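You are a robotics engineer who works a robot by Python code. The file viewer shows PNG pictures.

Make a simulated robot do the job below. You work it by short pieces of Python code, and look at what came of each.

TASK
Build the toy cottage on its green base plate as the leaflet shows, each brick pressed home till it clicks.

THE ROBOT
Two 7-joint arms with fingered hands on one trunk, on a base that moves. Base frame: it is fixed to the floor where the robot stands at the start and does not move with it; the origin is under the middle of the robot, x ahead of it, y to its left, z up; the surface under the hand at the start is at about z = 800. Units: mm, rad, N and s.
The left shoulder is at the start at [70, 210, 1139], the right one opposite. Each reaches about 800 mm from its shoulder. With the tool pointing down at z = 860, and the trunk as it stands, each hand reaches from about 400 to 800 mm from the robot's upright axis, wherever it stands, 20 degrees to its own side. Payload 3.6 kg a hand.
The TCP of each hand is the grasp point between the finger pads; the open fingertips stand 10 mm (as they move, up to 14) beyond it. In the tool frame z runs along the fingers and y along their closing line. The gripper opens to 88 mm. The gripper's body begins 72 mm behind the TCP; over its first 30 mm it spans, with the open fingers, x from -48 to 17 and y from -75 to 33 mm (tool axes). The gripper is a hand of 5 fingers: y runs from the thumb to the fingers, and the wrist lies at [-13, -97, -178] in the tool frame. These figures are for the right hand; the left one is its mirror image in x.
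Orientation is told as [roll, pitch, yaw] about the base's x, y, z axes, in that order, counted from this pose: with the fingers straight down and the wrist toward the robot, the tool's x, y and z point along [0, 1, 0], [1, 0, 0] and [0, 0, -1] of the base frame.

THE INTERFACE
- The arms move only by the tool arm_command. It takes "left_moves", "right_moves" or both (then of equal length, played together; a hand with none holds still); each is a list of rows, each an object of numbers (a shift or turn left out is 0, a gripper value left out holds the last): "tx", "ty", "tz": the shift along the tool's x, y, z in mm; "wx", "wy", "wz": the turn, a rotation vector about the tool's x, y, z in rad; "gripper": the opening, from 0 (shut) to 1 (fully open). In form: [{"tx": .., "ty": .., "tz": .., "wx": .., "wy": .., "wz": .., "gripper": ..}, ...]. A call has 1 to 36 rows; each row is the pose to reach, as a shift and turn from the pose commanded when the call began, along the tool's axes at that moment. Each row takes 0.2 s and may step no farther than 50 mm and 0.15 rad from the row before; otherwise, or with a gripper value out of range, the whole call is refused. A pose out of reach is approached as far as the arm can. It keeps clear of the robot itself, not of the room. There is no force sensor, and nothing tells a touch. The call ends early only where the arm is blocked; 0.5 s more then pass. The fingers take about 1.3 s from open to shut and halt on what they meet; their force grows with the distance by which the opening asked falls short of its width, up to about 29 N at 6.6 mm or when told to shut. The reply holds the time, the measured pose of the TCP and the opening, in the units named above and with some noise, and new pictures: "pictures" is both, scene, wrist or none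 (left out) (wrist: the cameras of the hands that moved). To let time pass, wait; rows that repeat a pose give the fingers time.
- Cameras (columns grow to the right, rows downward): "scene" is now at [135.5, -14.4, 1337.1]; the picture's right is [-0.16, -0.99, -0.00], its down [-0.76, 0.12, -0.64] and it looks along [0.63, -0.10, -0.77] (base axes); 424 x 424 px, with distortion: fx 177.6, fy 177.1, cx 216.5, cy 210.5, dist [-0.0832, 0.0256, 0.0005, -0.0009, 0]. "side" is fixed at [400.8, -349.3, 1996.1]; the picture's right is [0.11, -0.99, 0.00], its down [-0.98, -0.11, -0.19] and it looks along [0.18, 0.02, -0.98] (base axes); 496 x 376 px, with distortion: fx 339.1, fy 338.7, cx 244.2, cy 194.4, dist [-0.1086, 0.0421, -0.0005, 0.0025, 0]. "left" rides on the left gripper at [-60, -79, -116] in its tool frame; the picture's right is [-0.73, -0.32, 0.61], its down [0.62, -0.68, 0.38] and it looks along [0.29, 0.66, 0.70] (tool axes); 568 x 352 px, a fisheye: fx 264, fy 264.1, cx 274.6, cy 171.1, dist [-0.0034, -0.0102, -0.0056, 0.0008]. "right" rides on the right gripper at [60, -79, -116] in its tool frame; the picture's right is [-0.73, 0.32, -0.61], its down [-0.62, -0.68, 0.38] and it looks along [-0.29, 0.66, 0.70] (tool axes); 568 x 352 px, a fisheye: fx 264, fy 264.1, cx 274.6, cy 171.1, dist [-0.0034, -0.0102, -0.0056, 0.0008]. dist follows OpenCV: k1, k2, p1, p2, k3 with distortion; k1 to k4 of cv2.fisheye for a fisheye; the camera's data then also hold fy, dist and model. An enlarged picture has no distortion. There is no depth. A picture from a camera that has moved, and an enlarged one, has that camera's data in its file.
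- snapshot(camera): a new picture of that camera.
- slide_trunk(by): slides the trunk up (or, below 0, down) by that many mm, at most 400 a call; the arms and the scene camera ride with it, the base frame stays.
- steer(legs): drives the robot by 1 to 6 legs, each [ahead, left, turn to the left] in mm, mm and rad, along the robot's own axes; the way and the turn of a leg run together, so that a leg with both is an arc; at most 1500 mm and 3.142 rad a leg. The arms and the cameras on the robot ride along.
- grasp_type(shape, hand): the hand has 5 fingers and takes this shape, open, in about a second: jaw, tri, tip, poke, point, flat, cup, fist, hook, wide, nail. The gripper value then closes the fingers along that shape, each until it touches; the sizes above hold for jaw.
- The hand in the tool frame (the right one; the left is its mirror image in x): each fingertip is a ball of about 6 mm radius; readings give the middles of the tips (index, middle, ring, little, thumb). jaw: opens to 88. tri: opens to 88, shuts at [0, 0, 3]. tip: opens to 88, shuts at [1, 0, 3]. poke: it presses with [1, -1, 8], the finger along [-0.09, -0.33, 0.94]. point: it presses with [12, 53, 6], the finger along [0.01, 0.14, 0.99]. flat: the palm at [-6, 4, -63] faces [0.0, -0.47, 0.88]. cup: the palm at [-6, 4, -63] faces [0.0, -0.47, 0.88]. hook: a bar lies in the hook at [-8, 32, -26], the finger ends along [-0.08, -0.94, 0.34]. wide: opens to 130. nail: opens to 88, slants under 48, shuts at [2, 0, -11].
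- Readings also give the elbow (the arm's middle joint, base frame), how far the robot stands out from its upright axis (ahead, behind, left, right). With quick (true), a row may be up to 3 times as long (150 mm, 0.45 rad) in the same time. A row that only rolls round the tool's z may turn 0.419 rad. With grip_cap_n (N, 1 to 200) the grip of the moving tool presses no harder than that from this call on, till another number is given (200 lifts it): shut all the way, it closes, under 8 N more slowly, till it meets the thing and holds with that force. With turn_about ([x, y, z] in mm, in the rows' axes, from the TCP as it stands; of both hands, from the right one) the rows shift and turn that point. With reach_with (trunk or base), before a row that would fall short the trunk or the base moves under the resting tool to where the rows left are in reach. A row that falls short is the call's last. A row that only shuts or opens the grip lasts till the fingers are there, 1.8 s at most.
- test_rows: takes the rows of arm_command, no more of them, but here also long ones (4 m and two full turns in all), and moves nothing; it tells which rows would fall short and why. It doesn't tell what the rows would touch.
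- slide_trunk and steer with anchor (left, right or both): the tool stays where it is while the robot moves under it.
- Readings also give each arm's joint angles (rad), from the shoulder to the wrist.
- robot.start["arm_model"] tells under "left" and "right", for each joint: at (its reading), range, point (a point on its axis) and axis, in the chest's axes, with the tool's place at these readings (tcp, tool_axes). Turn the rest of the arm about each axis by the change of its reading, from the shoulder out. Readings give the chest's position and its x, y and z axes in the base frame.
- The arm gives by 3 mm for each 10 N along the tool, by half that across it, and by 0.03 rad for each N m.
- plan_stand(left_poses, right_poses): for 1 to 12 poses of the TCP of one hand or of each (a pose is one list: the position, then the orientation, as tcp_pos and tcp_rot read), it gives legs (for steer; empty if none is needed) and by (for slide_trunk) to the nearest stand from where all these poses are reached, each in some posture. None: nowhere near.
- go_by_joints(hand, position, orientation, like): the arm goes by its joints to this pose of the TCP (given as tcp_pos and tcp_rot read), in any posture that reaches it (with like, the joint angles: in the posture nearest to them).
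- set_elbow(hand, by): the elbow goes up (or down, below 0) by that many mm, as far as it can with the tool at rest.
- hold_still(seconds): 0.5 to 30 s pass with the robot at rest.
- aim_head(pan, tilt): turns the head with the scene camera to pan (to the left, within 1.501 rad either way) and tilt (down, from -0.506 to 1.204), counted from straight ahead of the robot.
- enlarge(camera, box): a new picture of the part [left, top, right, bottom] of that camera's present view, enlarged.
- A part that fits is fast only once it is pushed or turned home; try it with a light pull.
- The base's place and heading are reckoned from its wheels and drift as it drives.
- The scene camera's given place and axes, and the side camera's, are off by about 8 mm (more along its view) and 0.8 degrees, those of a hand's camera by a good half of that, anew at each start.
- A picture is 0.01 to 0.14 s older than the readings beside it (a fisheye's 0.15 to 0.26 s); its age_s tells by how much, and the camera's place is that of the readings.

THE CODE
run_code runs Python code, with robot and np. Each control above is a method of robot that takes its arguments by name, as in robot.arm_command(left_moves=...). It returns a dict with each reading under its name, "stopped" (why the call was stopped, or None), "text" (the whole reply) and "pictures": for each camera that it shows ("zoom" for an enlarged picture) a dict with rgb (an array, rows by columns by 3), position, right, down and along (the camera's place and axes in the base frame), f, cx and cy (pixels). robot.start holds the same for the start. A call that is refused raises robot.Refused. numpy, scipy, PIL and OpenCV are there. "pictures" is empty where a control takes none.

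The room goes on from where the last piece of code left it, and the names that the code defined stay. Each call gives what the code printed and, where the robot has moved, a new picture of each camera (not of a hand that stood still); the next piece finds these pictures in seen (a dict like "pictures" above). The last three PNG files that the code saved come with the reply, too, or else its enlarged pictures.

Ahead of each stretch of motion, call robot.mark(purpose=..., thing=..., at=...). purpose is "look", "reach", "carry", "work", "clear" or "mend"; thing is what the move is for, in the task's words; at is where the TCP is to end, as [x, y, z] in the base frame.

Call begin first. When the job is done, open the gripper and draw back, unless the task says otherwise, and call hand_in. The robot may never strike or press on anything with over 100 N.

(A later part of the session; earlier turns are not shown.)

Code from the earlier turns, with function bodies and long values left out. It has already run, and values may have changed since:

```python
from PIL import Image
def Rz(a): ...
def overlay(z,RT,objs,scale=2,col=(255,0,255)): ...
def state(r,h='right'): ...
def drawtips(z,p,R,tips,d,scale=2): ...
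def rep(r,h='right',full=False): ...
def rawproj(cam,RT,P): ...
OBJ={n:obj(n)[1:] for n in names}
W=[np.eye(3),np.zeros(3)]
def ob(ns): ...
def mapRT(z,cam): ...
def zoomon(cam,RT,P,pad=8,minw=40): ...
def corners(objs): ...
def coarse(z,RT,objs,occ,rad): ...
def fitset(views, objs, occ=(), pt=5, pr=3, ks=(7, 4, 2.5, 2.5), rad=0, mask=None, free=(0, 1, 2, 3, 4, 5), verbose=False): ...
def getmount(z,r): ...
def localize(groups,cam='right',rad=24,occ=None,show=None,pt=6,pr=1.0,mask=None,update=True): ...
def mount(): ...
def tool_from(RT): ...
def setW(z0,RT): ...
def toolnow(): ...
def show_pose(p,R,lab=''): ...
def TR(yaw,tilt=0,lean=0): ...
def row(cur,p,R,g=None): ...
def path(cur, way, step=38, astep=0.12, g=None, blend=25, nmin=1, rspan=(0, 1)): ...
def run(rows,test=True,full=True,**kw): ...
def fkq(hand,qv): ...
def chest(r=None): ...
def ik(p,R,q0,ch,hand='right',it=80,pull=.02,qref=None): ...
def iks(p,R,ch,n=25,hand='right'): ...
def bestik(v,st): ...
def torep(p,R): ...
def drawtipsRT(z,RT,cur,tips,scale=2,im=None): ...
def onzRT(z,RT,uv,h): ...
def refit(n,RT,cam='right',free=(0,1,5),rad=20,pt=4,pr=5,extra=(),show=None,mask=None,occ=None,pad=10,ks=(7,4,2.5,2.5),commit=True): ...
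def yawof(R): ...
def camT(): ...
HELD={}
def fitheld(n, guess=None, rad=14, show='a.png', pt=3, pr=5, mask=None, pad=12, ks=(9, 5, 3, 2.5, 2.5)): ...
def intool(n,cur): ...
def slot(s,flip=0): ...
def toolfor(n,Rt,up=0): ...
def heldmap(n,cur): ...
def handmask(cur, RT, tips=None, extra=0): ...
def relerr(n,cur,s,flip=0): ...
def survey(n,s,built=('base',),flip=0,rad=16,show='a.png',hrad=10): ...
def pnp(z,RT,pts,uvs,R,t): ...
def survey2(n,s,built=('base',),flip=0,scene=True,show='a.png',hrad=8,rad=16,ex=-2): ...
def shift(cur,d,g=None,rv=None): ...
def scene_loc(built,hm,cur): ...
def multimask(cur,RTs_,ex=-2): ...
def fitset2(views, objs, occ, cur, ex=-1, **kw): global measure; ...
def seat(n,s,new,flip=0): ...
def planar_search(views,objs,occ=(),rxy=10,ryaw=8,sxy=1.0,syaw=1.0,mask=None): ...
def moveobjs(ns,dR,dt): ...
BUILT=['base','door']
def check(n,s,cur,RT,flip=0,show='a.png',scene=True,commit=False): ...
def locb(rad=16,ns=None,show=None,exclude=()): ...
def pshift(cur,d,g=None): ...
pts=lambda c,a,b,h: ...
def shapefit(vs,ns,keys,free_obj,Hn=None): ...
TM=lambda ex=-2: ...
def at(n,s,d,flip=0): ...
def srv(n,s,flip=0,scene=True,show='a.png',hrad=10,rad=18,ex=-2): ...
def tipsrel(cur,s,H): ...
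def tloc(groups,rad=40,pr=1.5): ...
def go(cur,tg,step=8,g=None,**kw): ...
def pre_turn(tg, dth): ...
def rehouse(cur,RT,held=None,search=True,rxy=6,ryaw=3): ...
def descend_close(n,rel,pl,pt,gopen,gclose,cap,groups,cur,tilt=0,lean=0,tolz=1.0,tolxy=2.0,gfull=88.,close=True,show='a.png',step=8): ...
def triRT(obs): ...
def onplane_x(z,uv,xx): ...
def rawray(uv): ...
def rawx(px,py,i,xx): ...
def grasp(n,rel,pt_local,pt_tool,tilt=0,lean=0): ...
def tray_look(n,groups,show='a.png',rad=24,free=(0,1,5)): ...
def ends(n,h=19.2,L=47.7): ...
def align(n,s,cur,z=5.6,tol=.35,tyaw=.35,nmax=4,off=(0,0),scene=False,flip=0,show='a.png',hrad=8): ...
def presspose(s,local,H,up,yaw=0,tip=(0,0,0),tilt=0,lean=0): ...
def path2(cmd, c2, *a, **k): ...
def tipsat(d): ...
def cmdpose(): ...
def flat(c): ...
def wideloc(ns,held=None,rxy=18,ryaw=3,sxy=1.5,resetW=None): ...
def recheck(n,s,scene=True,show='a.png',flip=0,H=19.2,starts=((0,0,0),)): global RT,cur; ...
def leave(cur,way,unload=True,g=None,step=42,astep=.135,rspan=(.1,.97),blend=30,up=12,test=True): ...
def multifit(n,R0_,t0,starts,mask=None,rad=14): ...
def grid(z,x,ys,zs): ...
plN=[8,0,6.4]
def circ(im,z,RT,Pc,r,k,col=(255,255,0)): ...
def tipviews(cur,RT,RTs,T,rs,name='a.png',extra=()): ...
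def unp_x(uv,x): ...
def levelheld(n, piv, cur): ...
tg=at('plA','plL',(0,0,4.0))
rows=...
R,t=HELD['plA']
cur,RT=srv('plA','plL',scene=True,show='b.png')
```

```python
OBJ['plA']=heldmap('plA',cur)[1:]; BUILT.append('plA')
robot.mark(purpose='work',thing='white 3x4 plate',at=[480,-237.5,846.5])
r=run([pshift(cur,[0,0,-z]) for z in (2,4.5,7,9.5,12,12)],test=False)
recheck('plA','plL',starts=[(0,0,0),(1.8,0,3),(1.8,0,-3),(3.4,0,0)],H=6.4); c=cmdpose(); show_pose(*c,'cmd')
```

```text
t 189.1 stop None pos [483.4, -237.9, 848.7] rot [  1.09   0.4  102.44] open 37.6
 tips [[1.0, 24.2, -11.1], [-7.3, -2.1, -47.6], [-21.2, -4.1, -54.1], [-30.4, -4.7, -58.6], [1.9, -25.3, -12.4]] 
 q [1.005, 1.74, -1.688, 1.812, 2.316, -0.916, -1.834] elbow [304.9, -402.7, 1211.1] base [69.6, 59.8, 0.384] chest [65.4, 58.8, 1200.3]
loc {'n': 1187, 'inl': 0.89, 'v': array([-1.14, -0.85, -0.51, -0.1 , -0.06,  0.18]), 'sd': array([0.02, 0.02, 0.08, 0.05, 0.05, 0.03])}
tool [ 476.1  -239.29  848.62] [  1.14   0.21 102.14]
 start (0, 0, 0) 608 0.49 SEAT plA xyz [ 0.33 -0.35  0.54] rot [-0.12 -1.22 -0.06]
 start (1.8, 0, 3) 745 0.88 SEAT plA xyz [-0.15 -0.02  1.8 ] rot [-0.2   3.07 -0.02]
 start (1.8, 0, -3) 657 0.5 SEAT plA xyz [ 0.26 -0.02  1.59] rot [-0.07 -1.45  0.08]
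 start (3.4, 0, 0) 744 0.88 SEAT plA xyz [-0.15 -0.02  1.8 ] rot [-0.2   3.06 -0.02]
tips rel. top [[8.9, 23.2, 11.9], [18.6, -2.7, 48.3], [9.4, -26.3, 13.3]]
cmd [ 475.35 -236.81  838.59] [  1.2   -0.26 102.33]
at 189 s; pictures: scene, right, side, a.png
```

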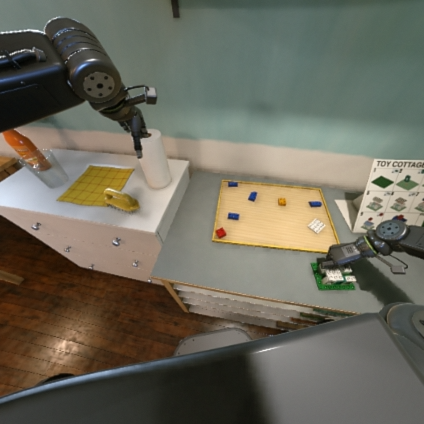

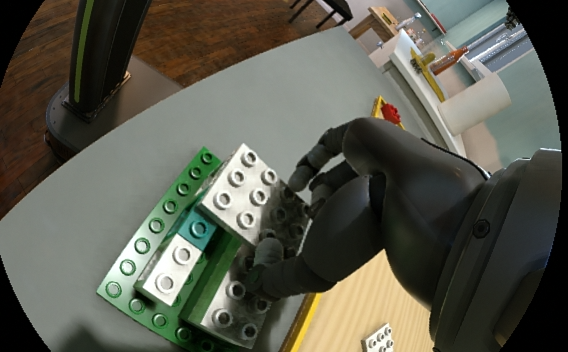

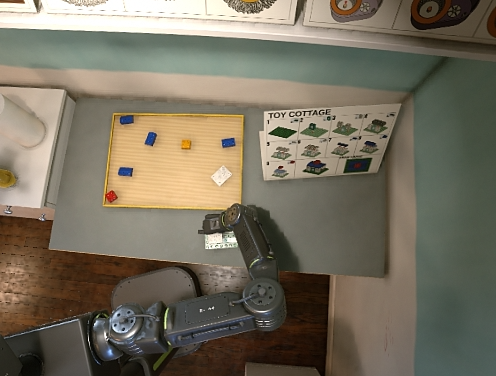

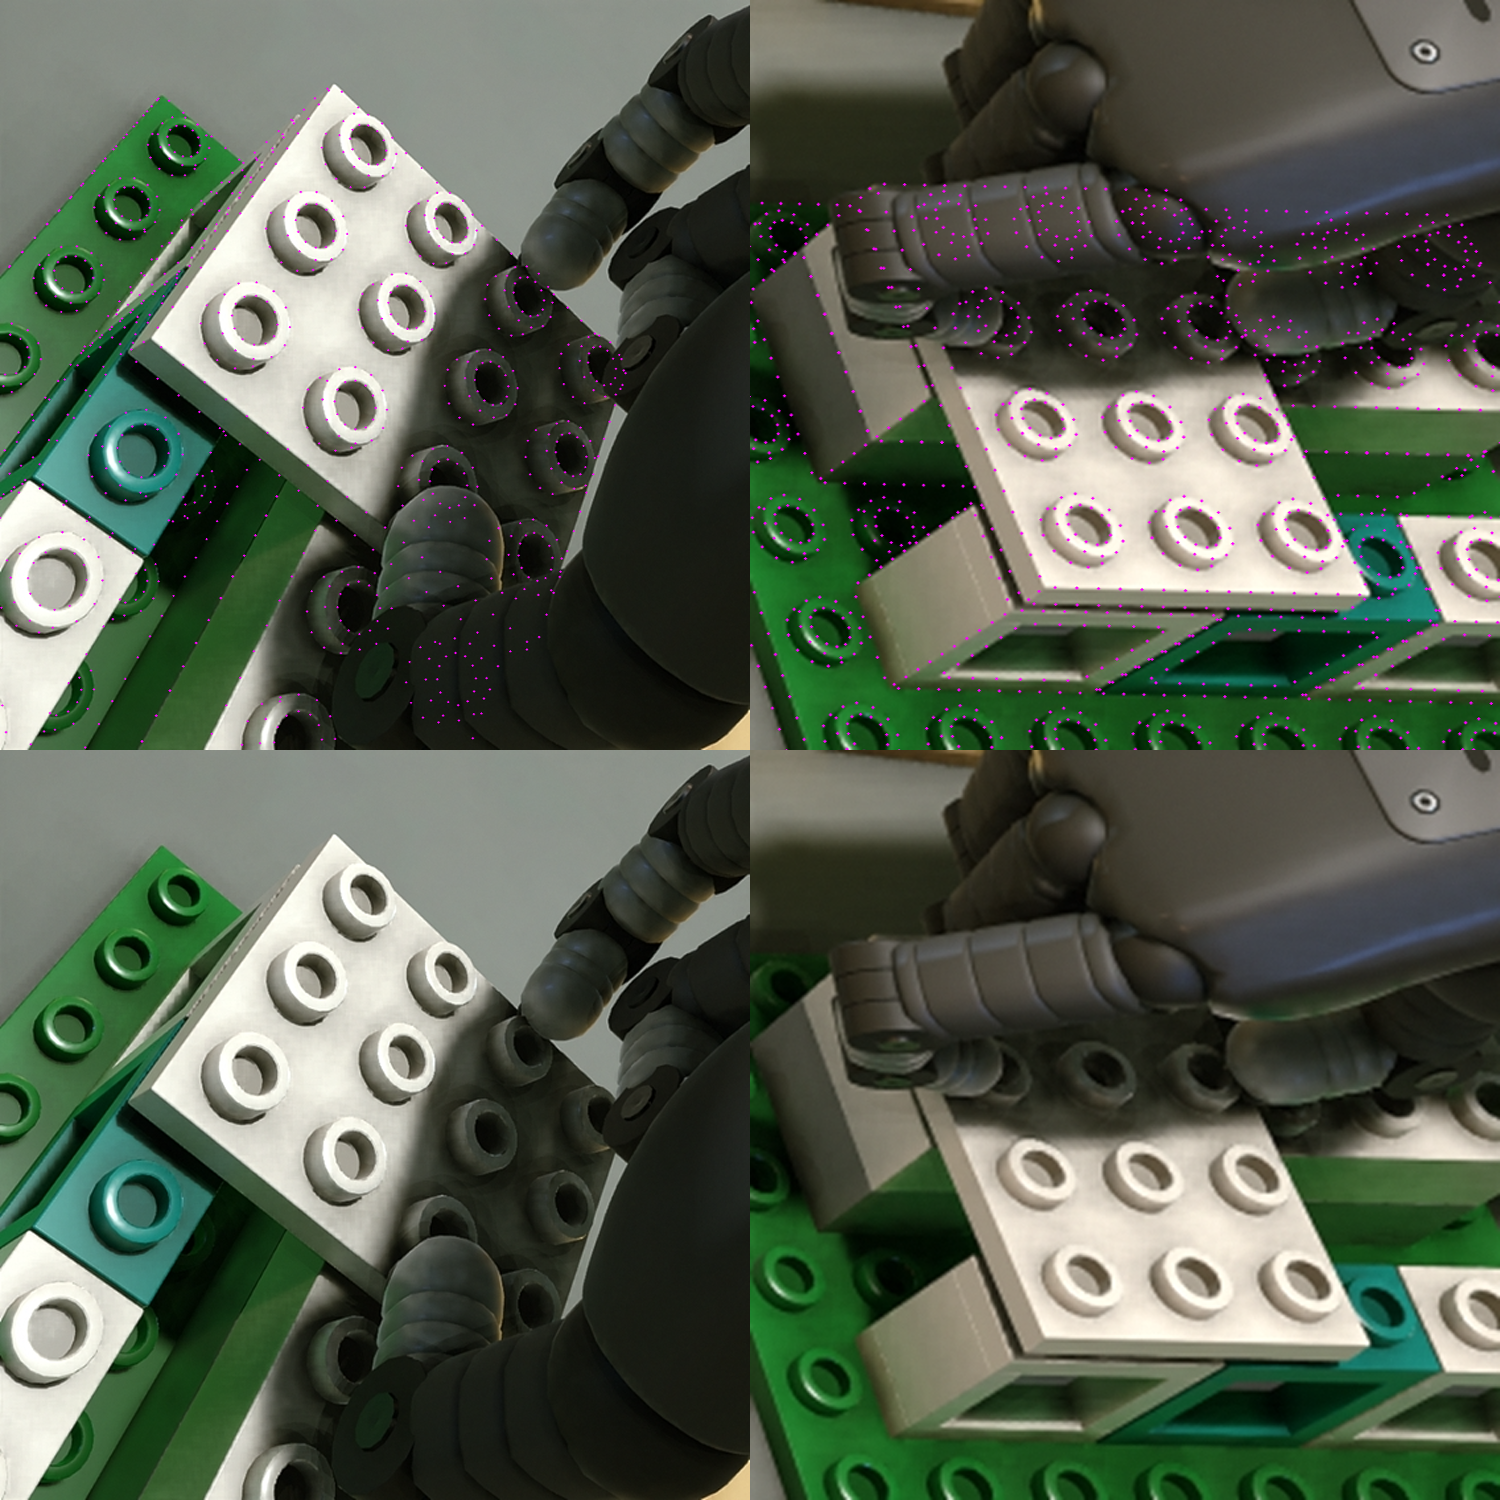

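```python
r=run([pshift(cur,[0,0,-z]) for z in (2,4,6,6)],test=False)
recheck('plA','plL',starts=[(0,0,0),(1.8,0,3)],H=6.4); c=cmdpose(); show_pose(*c,'cmd')
```

```text
t 189.9 stop None pos [481.1, -237.1, 845.3] rot [  0.92   0.46 102.39] open 38.6
 tips [[0.8, 24.5, -13.5], [-7.3, -2.1, -47.6], [-21.2, -4.1, -54.1], [-30.4, -4.7, -58.6], [1.9, -25.3, -12.4]] 
 q [1.002, 1.735, -1.693, 1.806, 2.318, -0.908, -1.841] elbow [306.0, -403.9, 1211.1] base [69.6, 59.8, 0.384] chest [65.5, 59.9, 1200.7]
loc {'n': 1171, 'inl': 0.89, 'v': array([-0.32,  1.75, -1.24,  0.13,  0.  , -0.02]), 'sd': array([0.03, 0.02, 0.08, 0.05, 0.05, 0.03])}
tool [ 475.9  -239.31  846.58] [  0.98   0.49 102.13]
 start (0, 0, 0) 735 0.88 SEAT plA xyz [-0.03  0.01  0.  ] rot [-0.06 -0.04 -0.01]
 start (1.8, 0, 3) 640 0.5 SEAT plA xyz [-0.26  0.38  0.34] rot [ 1.02  2.13 -0.22]
tips rel. top [[8.9, 23.6, 12.1], [18.3, -2.4, 46.3], [9.1, -26.2, 11.4]]
cmd [ 475.7 -238.8  833.5] [  1.21  -0.03 102.41]
at 190 s; pictures: scene, side, a.png
```

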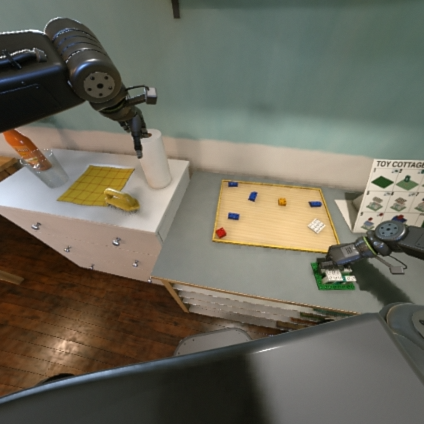

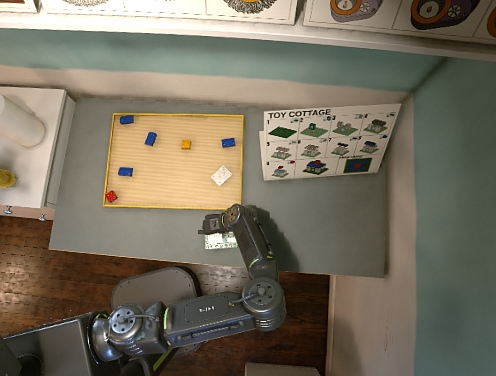

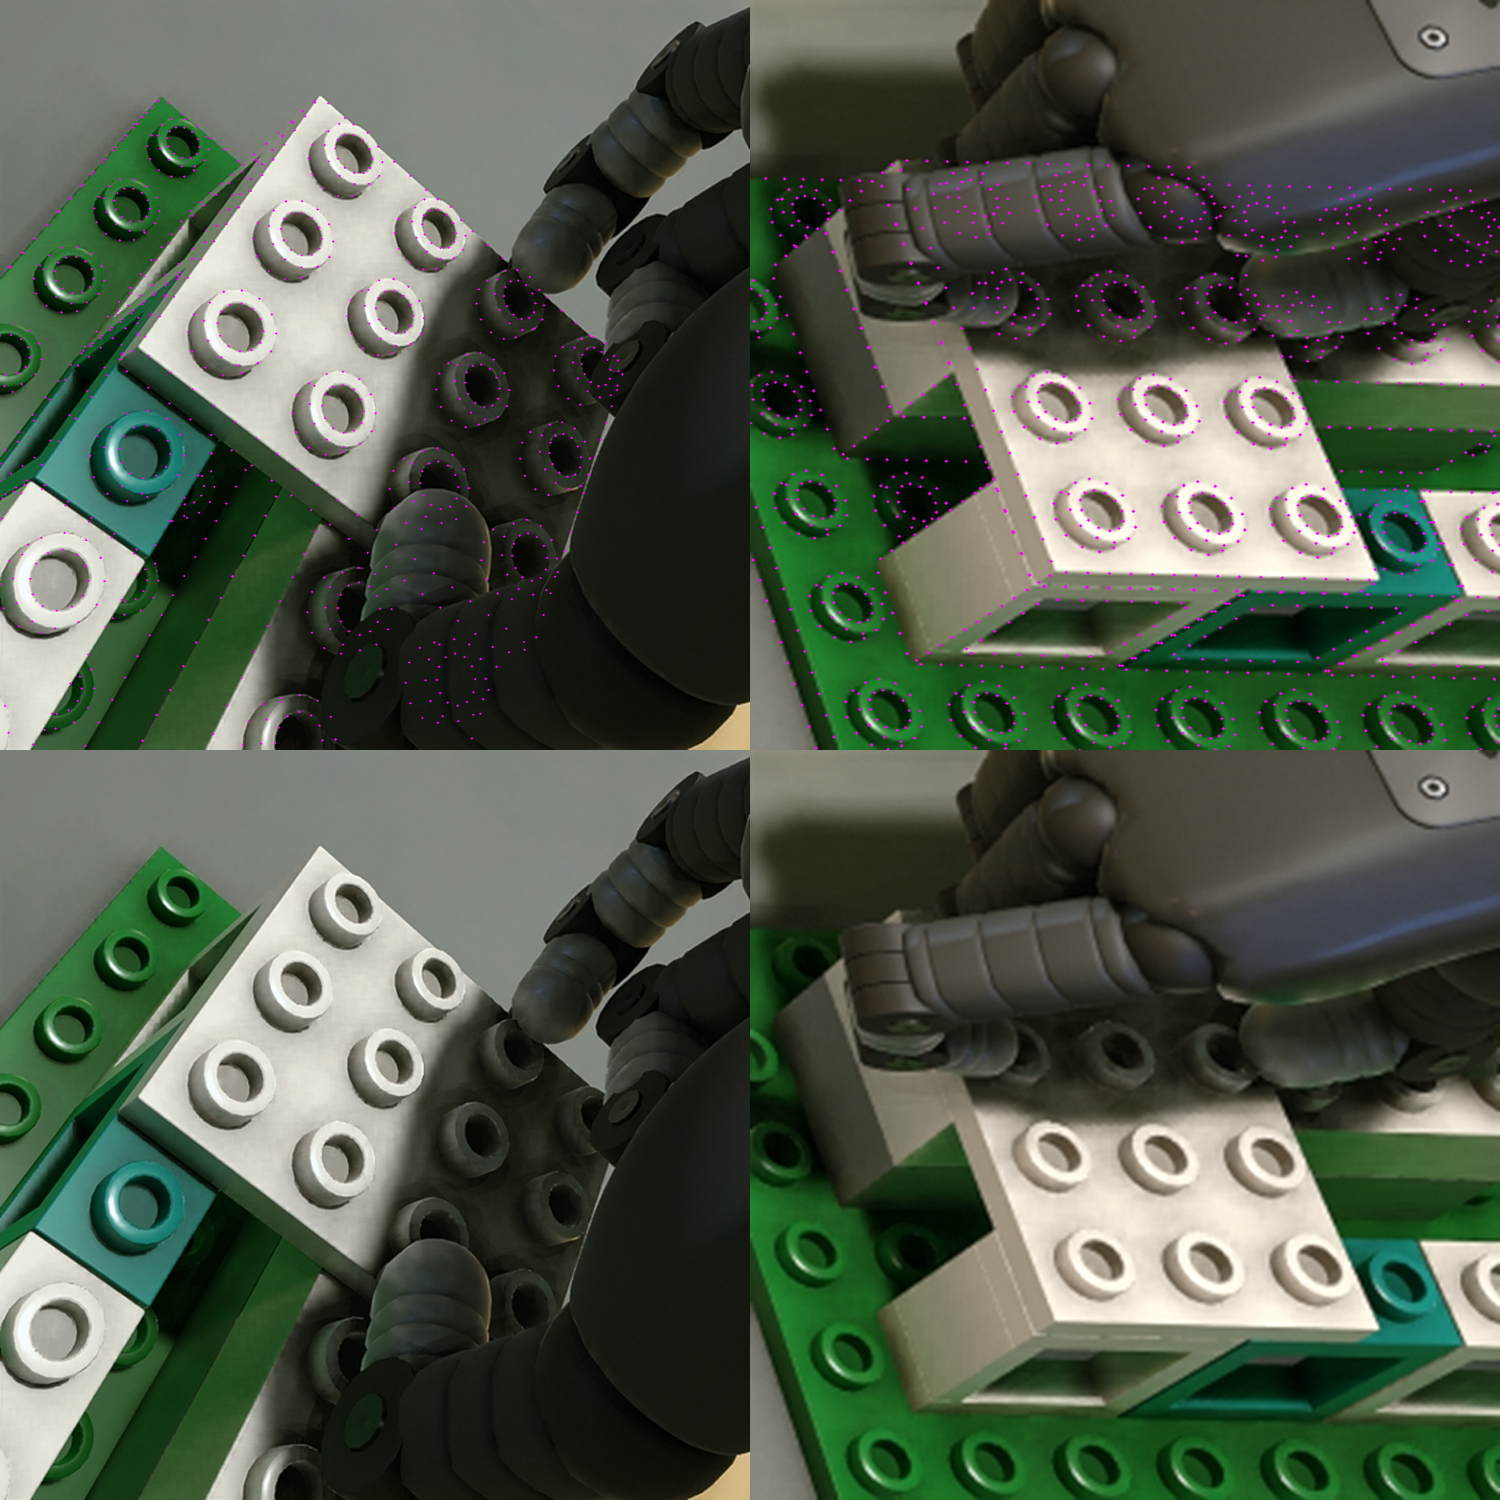

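```python
OBJ['plA']=slot('plL')
def release_leave(cur,way,gopen,g=None,wait=2,up=(5,12),step=42,astep=.135,rspan=(.1,.97),blend=30,reps=2,keep=0.0):
    cmd=cmdpose(); show_pose(*cmd,'cmd'); od=max(0,cur[0][2]-cmd[0][2]-keep); rows=[]
    n=int(np.ceil(od/5)) if od>1.5 else 0
    for i in range(n): rows.append(row(cmd,cmd[0]+[0,0,od*(i+1)/n],cmd[1]))
    if n==0: od=0
    for i in range(wait): rows.append(row(cmd,cmd[0]+[0,0,od+1],cmd[1],gopen))
    for u in up: rows.append(row(cmd,cmd[0]+[0,0,od+u],cmd[1],gopen))
    c2=(cmd[0]+[0,0,od+up[-1]],cmd[1])
    rows+=path2(cmd,c2,way,step=step,astep=astep,rspan=rspan,blend=blend,g=g); rows+=rows[-1:]*reps
    print(len(rows),robot.test_rows(right_moves=rows)['text'][:400])
    return rows
tg=grasp('plB',90,plN,[1.1,0.2,14.0])
rows=release_leave(cur,[cur[0]+[20,0,30],tg[0]+[-30,0,28],tg],46/88,g=(46/88,41/88,.3,.7),step=36)
robot.mark(purpose='clear',thing='white 3x4 plate',at=[481,-237,858])
k=[i for i,d in enumerate(rows) if 'gripper' in d][0]+4
robot.mark(purpose='reach',thing='second white 3x4 plate',at=[round(float(v),1) for v in W[0].T@(tg[0]+[0,0,-15]-W[1])])
r=run(rows,test=False)
zz,RT=wideloc(['plB'],rxy=8,ryaw=2,sxy=1)
cur,RT=tray_look('plB',[['plB'],['orange'],['s4'],['s3']],rad=14,show='b.png')
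print('row in tool',(OBJ['plB'][1]+OBJ['plB'][0]@plN-cur[0])@cur[1])
```

```text
cmd [ 475.7 -238.8  833.5] [  1.21  -0.03 102.41]
19 every row is in reach
right fingertips at the last pose, as now bent (base frame): [[712.0, -217.0, 836.0], [701.0, -242.0, 871.0], [711.0, -253.0, 877.0], [718.0, -260.0, 881.0], [680.0, -254.0, 835.0]]
t 194.6 stop None pos [695.1, -234.9, 821.8] rot [-0.17 -0.11 50.71] open 41.2
 tips [[0.9, 26.9, -10.8], [-6.9, -3.3, -40.0], [-21.2, -5.9, -46.2], [-31.1, -6.3, -51.9], [1.3, -26.6, -11.1]] 
 q [1.068, 1.358, -1.639, 1.257, 2.354, -0.569, -1.145] elbow [393.7, -354.3, 1158.0] base [69.6, 59.9, 0.384] chest [69.5, 58.1, 1202.3]
search (np.float64(-5.0), np.float64(0.0), np.float64(0.0))
tool [ 694.26 -238.69  824.2 ] [-0.   -0.06 50.36]
loc {'n': 708, 'inl': 0.78, 'v': array([-0.89, -0.23,  1.09,  0.01, -0.07, -0.01]), 'sd': array([0.06, 0.04, 0.04, 0.02, 0.05, 0.01])}
tool [ 695.17 -238.47  823.22] [ 0.04 -0.01 50.37]
plB [ 684.64 -233.28  802.68] [  0.     0.   -39.51] {'n': 405, 'inl': 0.88, 'v': array([-0.05,  0.07,  0.  ,  0.  ,  0.  ,  0.05]), 'sd': array([0.02, 0.02, 0.  , 0.  , 0.  , 0.05])}
row in tool [ 3.41 -2.71 14.14]
at 195 s; pictures: scene, right, side, b.png
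```

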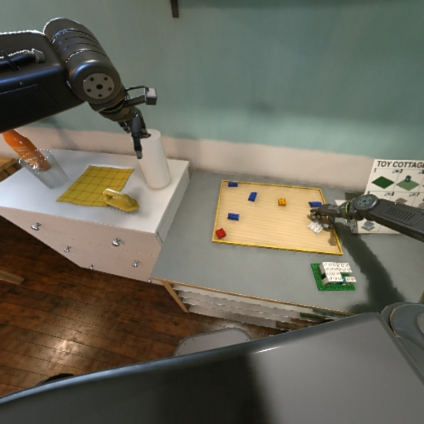

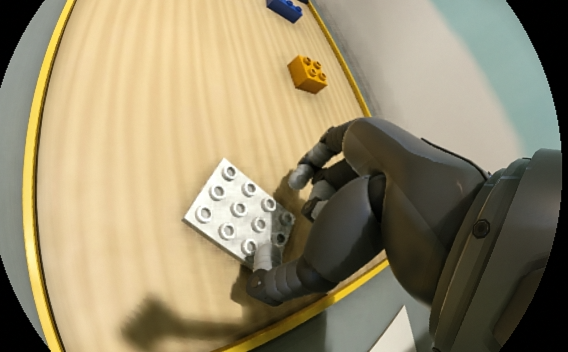

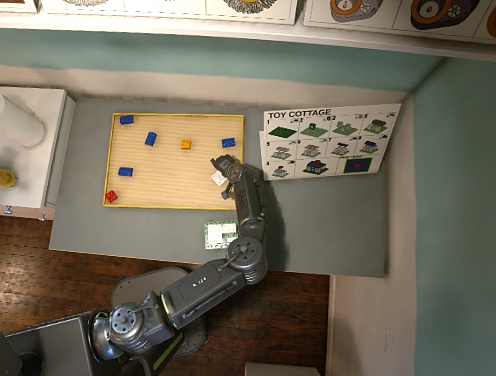

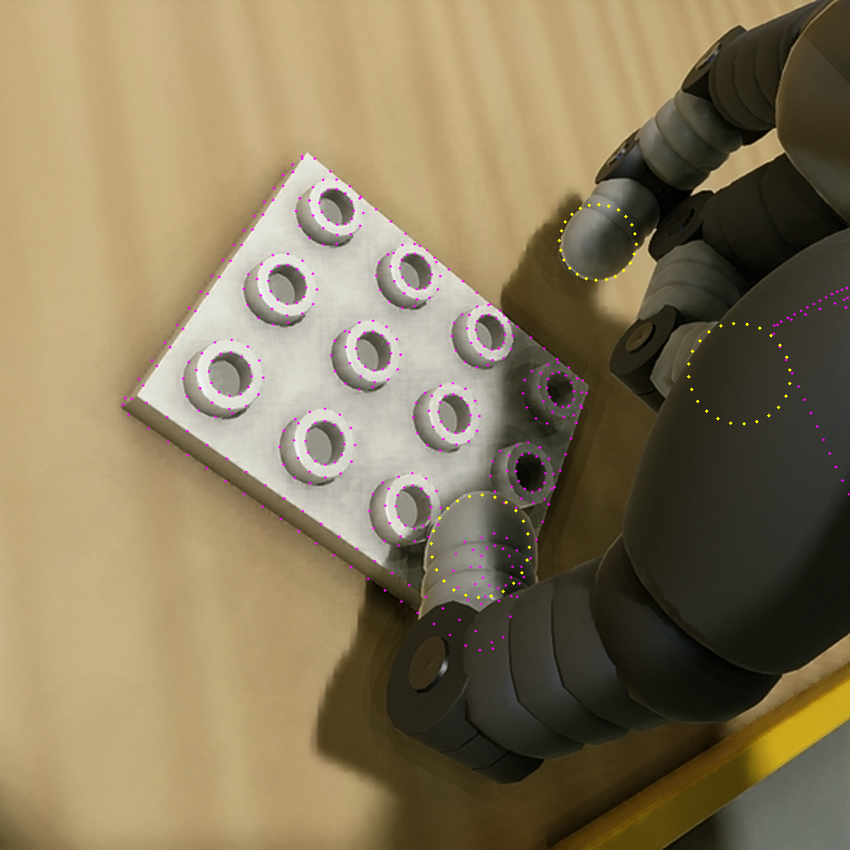

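```python
def goto_pt(n,pl,pt,zs,reps=2,g=None):
    global cur
    e=(OBJ[n][1]+OBJ[n][0]@np.array(pl,float)-cur[0])@cur[1]-np.array(pt,float); rows=[]
    for i,s_ in enumerate(zs):
        k=min(1,(i+1)/max(1,len(zs)-1)); d=dict(tx=e[0]*k,ty=e[1]*k,tz=e[2]*s_)
        if g is not None: d['gripper']=g
        rows.append(d)
    return run(rows+rows[-1:]*reps,test=False,full=False)
r=goto_pt('plB',plN,[1.1,.2,3.8],(.3,.65,1))
cur,RT=tray_look('plB',[['plB'],['orange'],['s3']],rad=14,show='b.png')
e=(OBJ['plB'][1]+OBJ['plB'][0]@plN-cur[0])@cur[1]; print('row in tool',e)
if abs(e[0]-1.1)<1.5 and abs(e[1]-.2)<1.0:
    r=run([dict(tz=(e[2]+2.2)*.55),dict(tz=e[2]+2.2),dict(tz=e[2]+2.2),dict(tz=e[2]+2.2)],test=False,full=False)
    cur,RT=tray_look('plB',[['plB'],['orange'],['s3']],rad=14,show='b.png')
    print('row in tool',(OBJ['plB'][1]+OBJ['plB'][0]@plN-cur[0])@cur[1])
```

```text
t 195.8 stop None pos [692.5, -237.4, 813.3] rot [-0.17 -0.11 50.71] open 41.2
loc {'n': 692, 'inl': 0.82, 'v': array([ 1.69,  0.09, -1.23,  0.04,  0.18,  0.11]), 'sd': array([0.06, 0.04, 0.05, 0.02, 0.05, 0.01])}
tool [ 693.54 -241.21  814.66] [-0.24 -0.01 50.24]
plB [ 684.65 -233.29  802.68] [  0.     0.   -39.53] {'n': 395, 'inl': 0.89, 'v': array([ 0.01, -0.  ,  0.  ,  0.  ,  0.  , -0.02]), 'sd': array([0.02, 0.02, 0.  , 0.  , 0.  , 0.05])}
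row in tool [3.93 0.44 5.56]
at 196 s; pictures: scene, right, side, b.png
```

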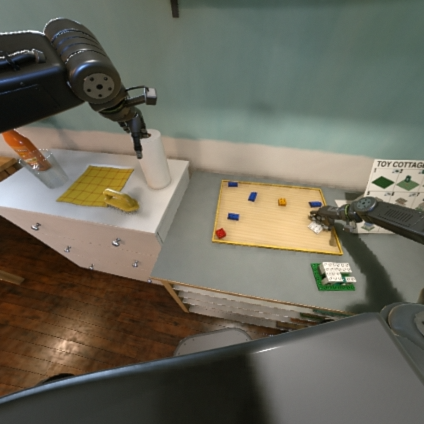

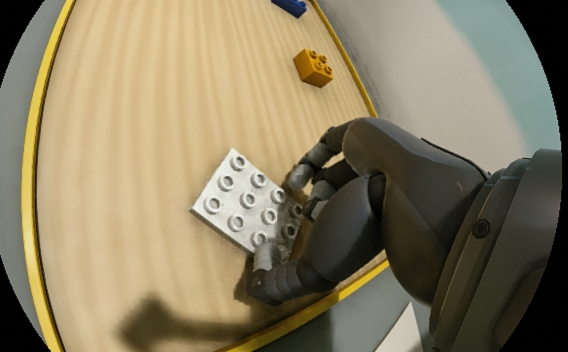

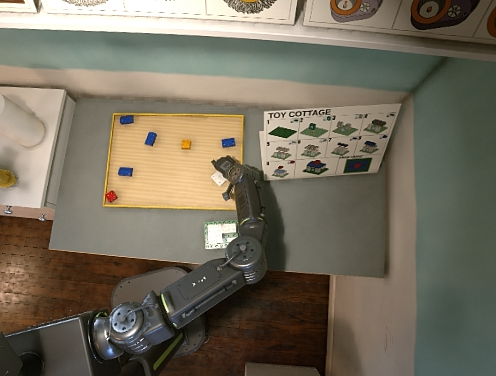

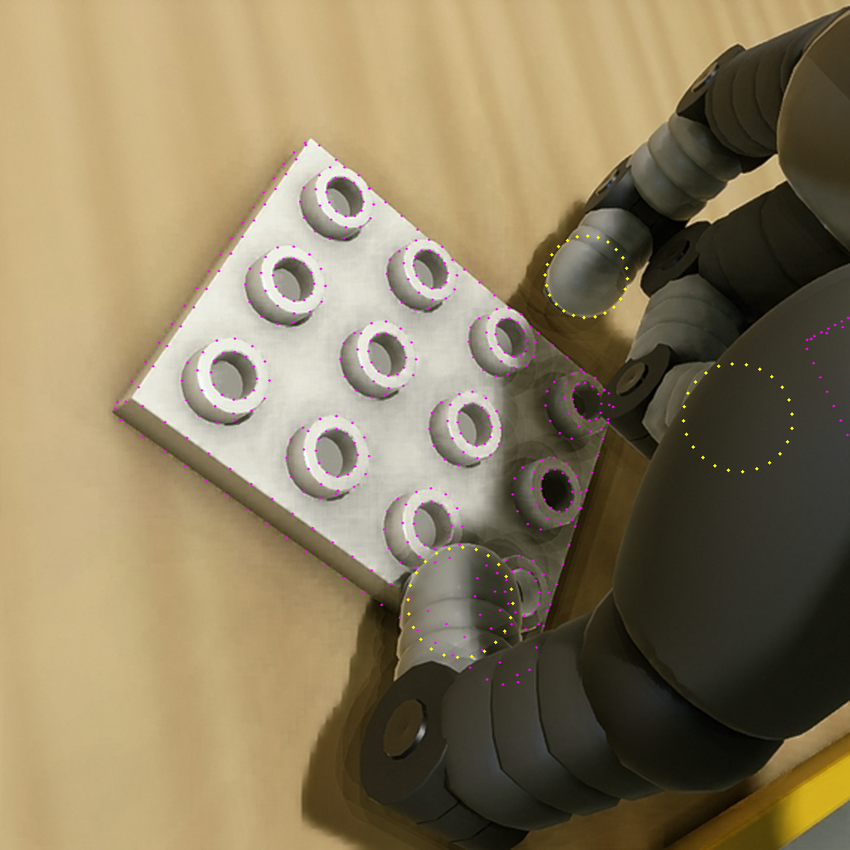

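```python
r=run([dict(tx=2.6,ty=.2,tz=1.5),dict(tx=2.6,ty=.2,tz=4.5),dict(tx=2.6,ty=.2,tz=7.3),dict(tx=2.6,ty=.2,tz=7.3),dict(tx=2.6,ty=.2,tz=7.3)],test=False,full=False)
cur,RT=tray_look('plB',[['plB'],['orange'],['s3']],rad=14,show='b.png')
print('row in tool',(OBJ['plB'][1]+OBJ['plB'][0]@plN-cur[0])@cur[1]); c=cmdpose(); show_pose(*c,'cmd')
```

```text
t 197.0 stop None pos [691.6, -236.0, 807.4] rot [-0.34  0.   50.48] open 41.2
loc {'n': 654, 'inl': 0.82, 'v': array([ 0.04, -0.19,  1.32,  0.09,  0.02, -0.06]), 'sd': array([0.06, 0.04, 0.05, 0.02, 0.05, 0.01])}
tool [ 691.46 -239.51  808.54] [-0.27  0.02 50.24]
plB [ 684.66 -233.27  802.68] [  0.     0.   -39.52] {'n': 353, 'inl': 0.9, 'v': array([0.01, 0.01, 0.  , 0.  , 0.  , 0.01]), 'sd': array([0.02, 0.02, 0.  , 0.  , 0.  , 0.06])}
row in tool [ 1.21  0.47 -0.55]
cmd [ 690.05 -238.35  805.15] [-0.27  0.15 50.36]
at 197 s; pictures: scene, right, side, b.png
```

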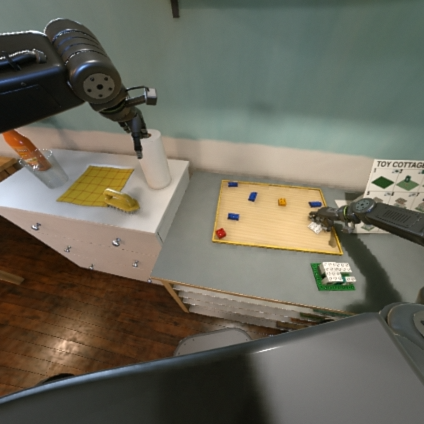

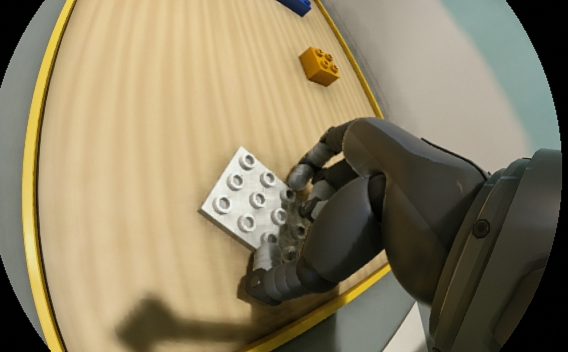

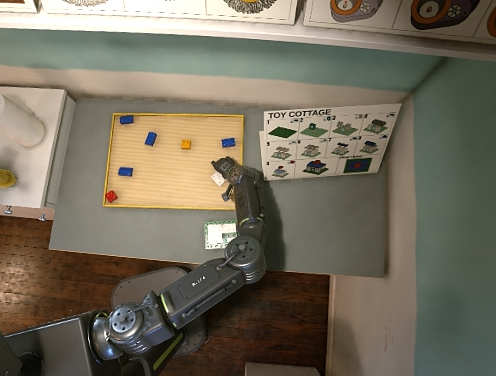

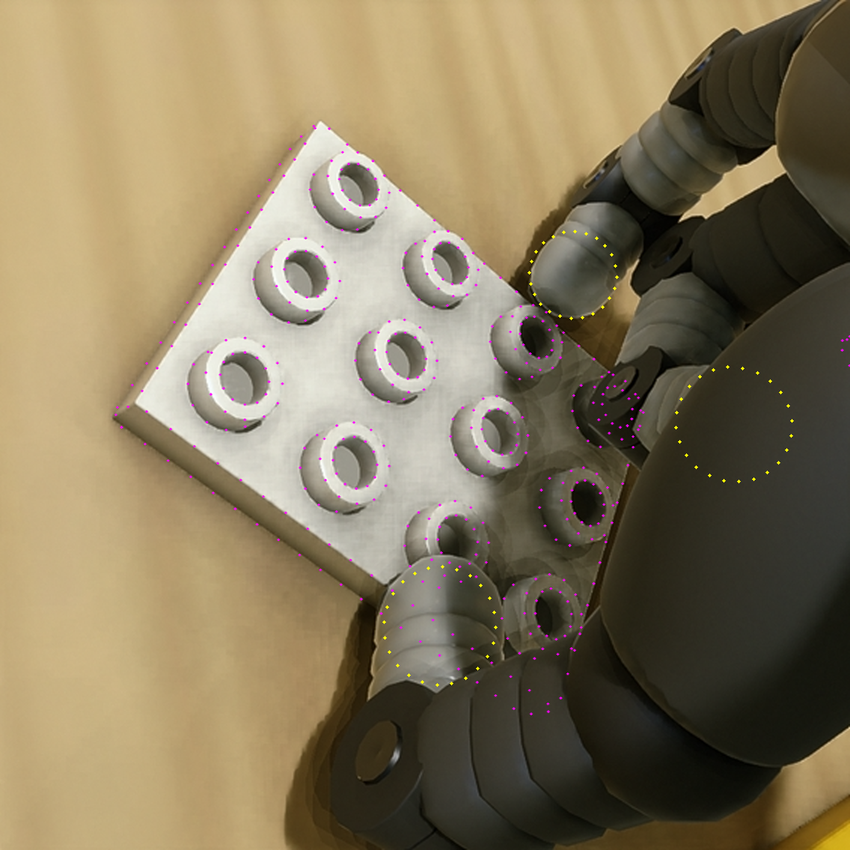

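```python
def house_side(show='c.png',rxy=9):
    z0=robot.snapshot(camera='side')['pictures']['side']; RTs=mapRT(z0,'side')
    z=zoomon('side',RTs,corners(ob(BUILT)),pad=6)
    dR,dt,v=planar_search([(z,RTs)],ob(BUILT),[],rxy=rxy,ryaw=3); moveobjs(BUILT,dR,dt); print('side',v,'house',OBJ['base'][1],round(yawof(OBJ['base'][0]),2))
    if show: Image.fromarray(overlay(z,RTs,ob(BUILT))).save(show)
house_side()
r=run([dict(gripper=0)]*2,test=False,grip_cap_n=5,full=False)
fitheld('plB',intool('plB',cur),rad=16,mask=TM(),show=None)
robot.mark(purpose='carry',thing='second white 3x4 plate',at=[round(float(v),1) for v in W[0].T@(at('plB','plR',(0,0,3.5))[0]-W[1])])
r=run([dict(tz=-z) for z in (1.5,3.5,6,9,13,13)],test=False)
R,t=HELD['plB']; multifit('plB',R,t,[((0,0,0),(0,0,0)),((0,1,2.8),(0,-2,0)),((0,0,8),(0,0,0))],mask=TM())
R,t=HELD['plB']; print('studs base in tool',t+R@[8,20.6,6.4],t+R@[8,-20.6,6.4])
```

```text
side (np.float64(6.0), np.float64(-1.0), np.float64(0.0)) house [ 476.17 -264.82  796.99] 10.58
t 198.1 stop None pos [691.9, -235.5, 807.7] rot [-0.29  0.   50.48] open 38.7
held plB t [9.08 0.02 6.13] zaxis [-0.002, -0.003, -1.0] {'n': 372, 'inl': 0.88, 'v': array([-0.15, -0.43,  0.32, -0.15, -0.16, -0.04]), 'sd': array([0.06, 0.1 , 0.13, 0.13, 0.13, 0.07])}
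t 199.5 stop None pos [691.5, -237.5, 819.0] rot [-0.17  0.06 50.65] open 35.9
 tips [[1.3, 23.9, -10.5], [-7.6, -2.2, -48.6], [-21.0, -4.3, -53.9], [-30.9, -4.9, -57.7], [0.7, -24.7, -11.6]] 
 q [1.047, 1.361, -1.627, 1.265, 2.354, -0.559, -1.148] elbow [386.8, -355.4, 1155.4] base [69.6, 59.9, 0.384] chest [70.0, 58.5, 1202.4]
held plB [9.54 1.04 8.59] [0.026, 0.013, -1.0] inl 0.92
studs base in tool [ 1.87 21.79  2.27] [  1.55 -19.4    1.71]
at 200 s; pictures: scene, right, side, c.png, a.png
```

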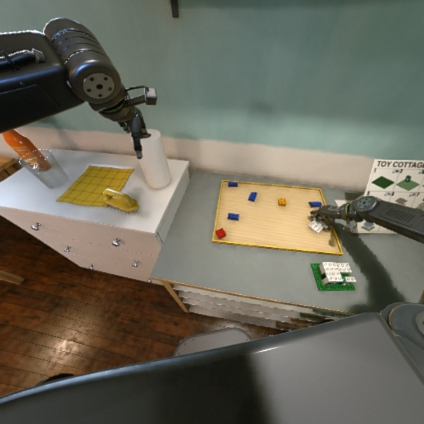

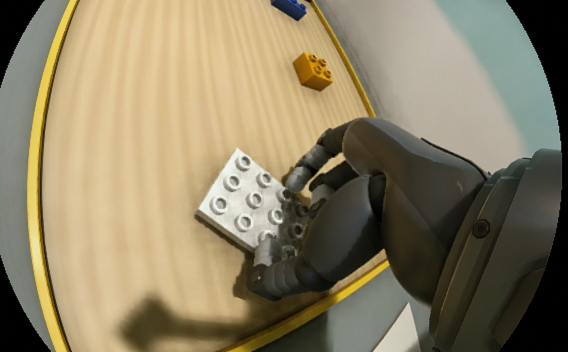

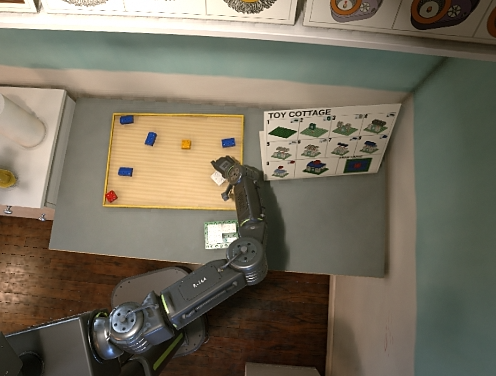

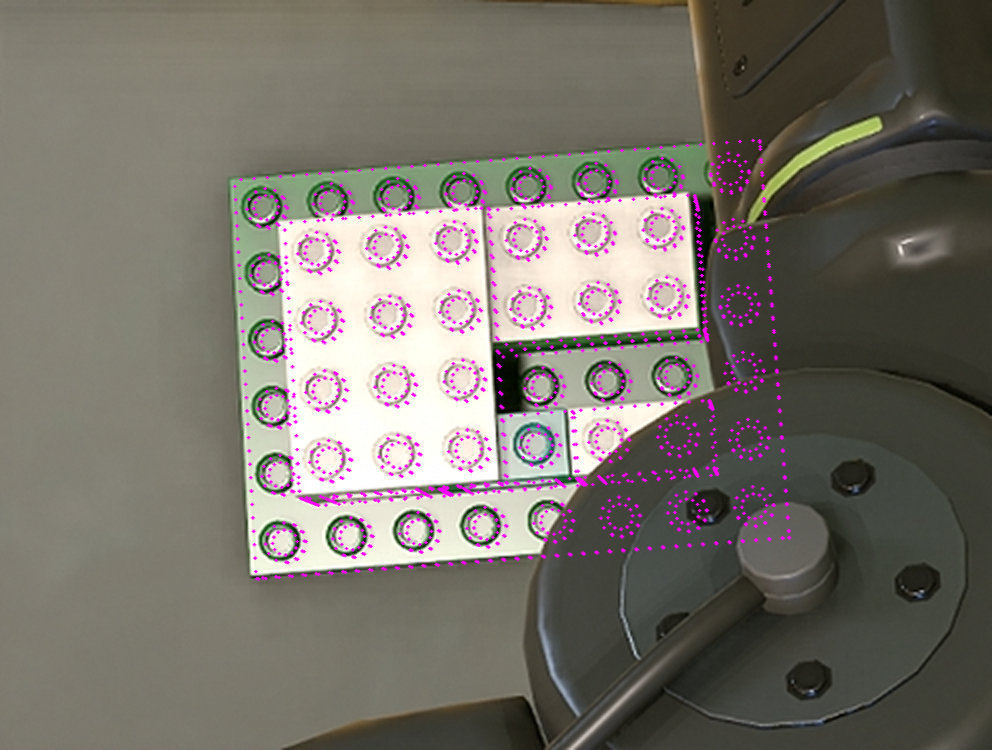

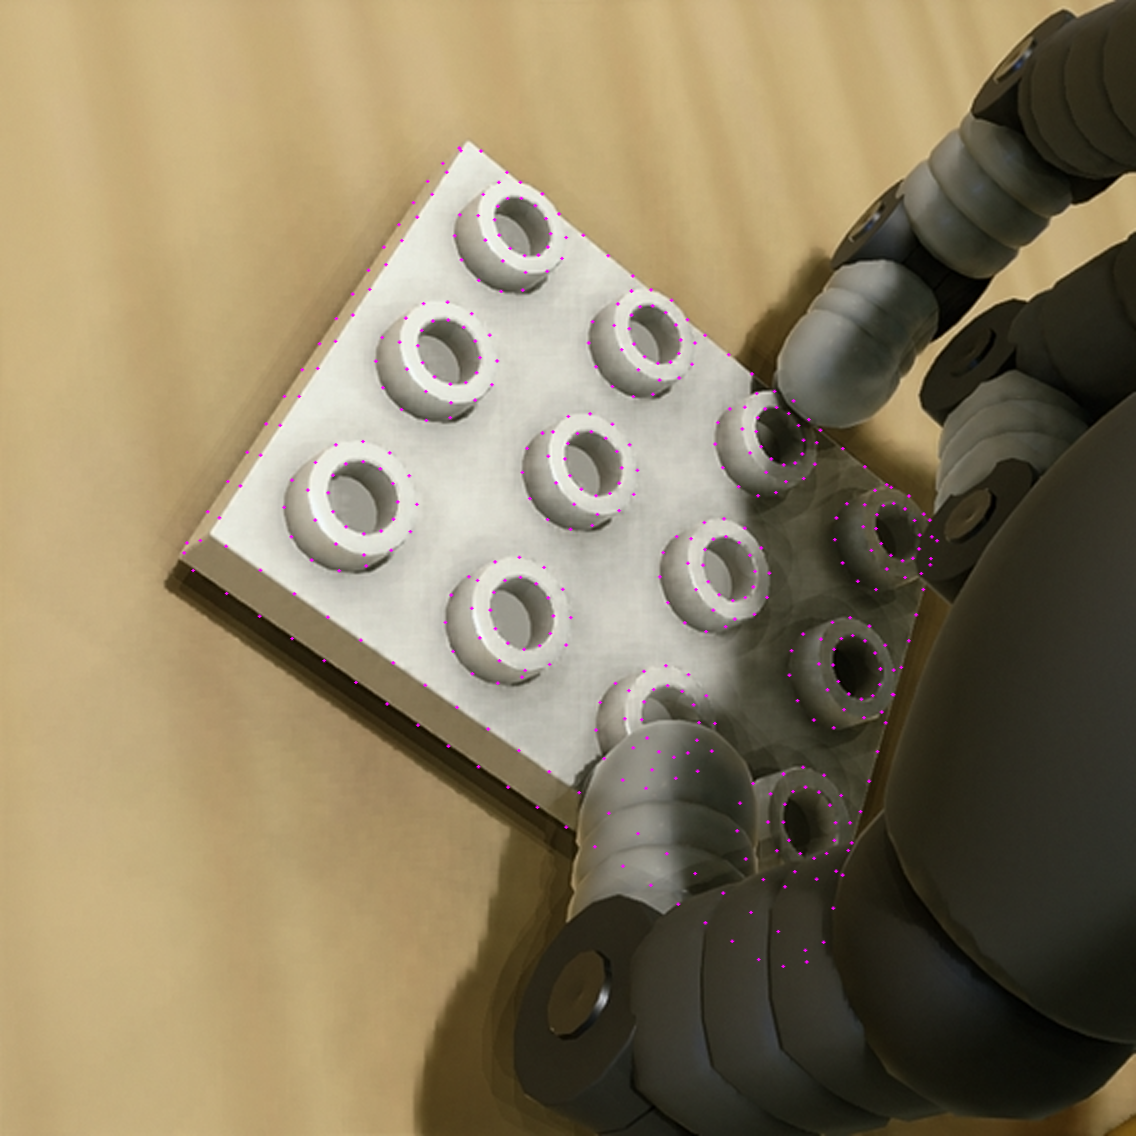

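```python
del OBJ['plB']
cur=toolnow(); keep=HELD['plB']; HELD['plB']=levelheld('plB',[8,0,10],cur); tg=at('plB','plR',(0,-2.5,15)); HELD['plB']=keep
rows=path(cur,[cur[0]+[-12,-2,30],(cur[0]*.4+tg[0]*.6)*[1,1,0]+[0,-8,tg[0][2]+6],tg],step=24,astep=.085,blend=30,rspan=(.05,.9)); rows+=rows[-1:]*2
r=run(rows)
R,t=HELD['plB']; multifit('plB',R,t,[((0,0,0),(0,0,0)),((0,0,1),(0,-5,0))],mask=TM())
R,t=HELD['plB']; print('studs base in tool',t+R@[8,20.6,6.4],t+R@[8,-20.6,6.4])
zz,RT=wideloc(BUILT,'plB',rxy=7,ryaw=2,sxy=1)
cur,RT=srv('plB','plR',scene=False,show='b.png')
```

```text
test: every row is in reach
right fingertips at the last pose, as now bent (base frame): [[487.0, -263.0, 876.0], [499.0, -288.0, 913.0], [513.0, -287.0, 919.0], [523.0, -286.0, 923.0], [496.0, -312.0, 876.0]]
t 203.3 stop None pos [494.7, -285.3, 864.6] rot [ -0.23   0.06 100.27] open 35.1
 tips [[1.3, 23.9, -10.5], [-7.6, -2.2, -48.6], [-21.0, -4.3, -53.9], [-30.9, -4.9, -57.7], [0.7, -24.7, -11.6]] 
 q [0.979, 1.806, -1.641, 1.702, 2.417, -1.019, -1.963] elbow [286.8, -409.6, 1219.4] base [69.6, 59.9, 0.384] chest [69.8, 57.8, 1197.1]
held plB [9.15 0.85 8.85] [0.072, 0.015, -0.997] inl 0.85
studs base in tool [ 1.77 21.61  2.22] [  1.49 -19.58   1.57]
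search (np.float64(-3.0), np.float64(1.0), np.float64(0.0))
tool [ 494.8  -289.28  864.98] [-0.23 -0.01 99.94]
loc 2044 0.89 [ 0.38  0.59 -0.34 -0.1   0.03 -0.  ]
tool [ 494.4  -289.94  865.29] [-0.28 -0.1  99.94]
held [9.16 0.91 8.94] [0.071, 0.015, -0.997] 387 0.85 [0.04 0.1  0.12 0.14 0.13 0.07]
ERR vs slot plR xyz [ 4.2  -3.01 14.91] rot [-0.79 -4.33 -0.21]
at 203 s; pictures: scene, right, side, a.png, b.png
```

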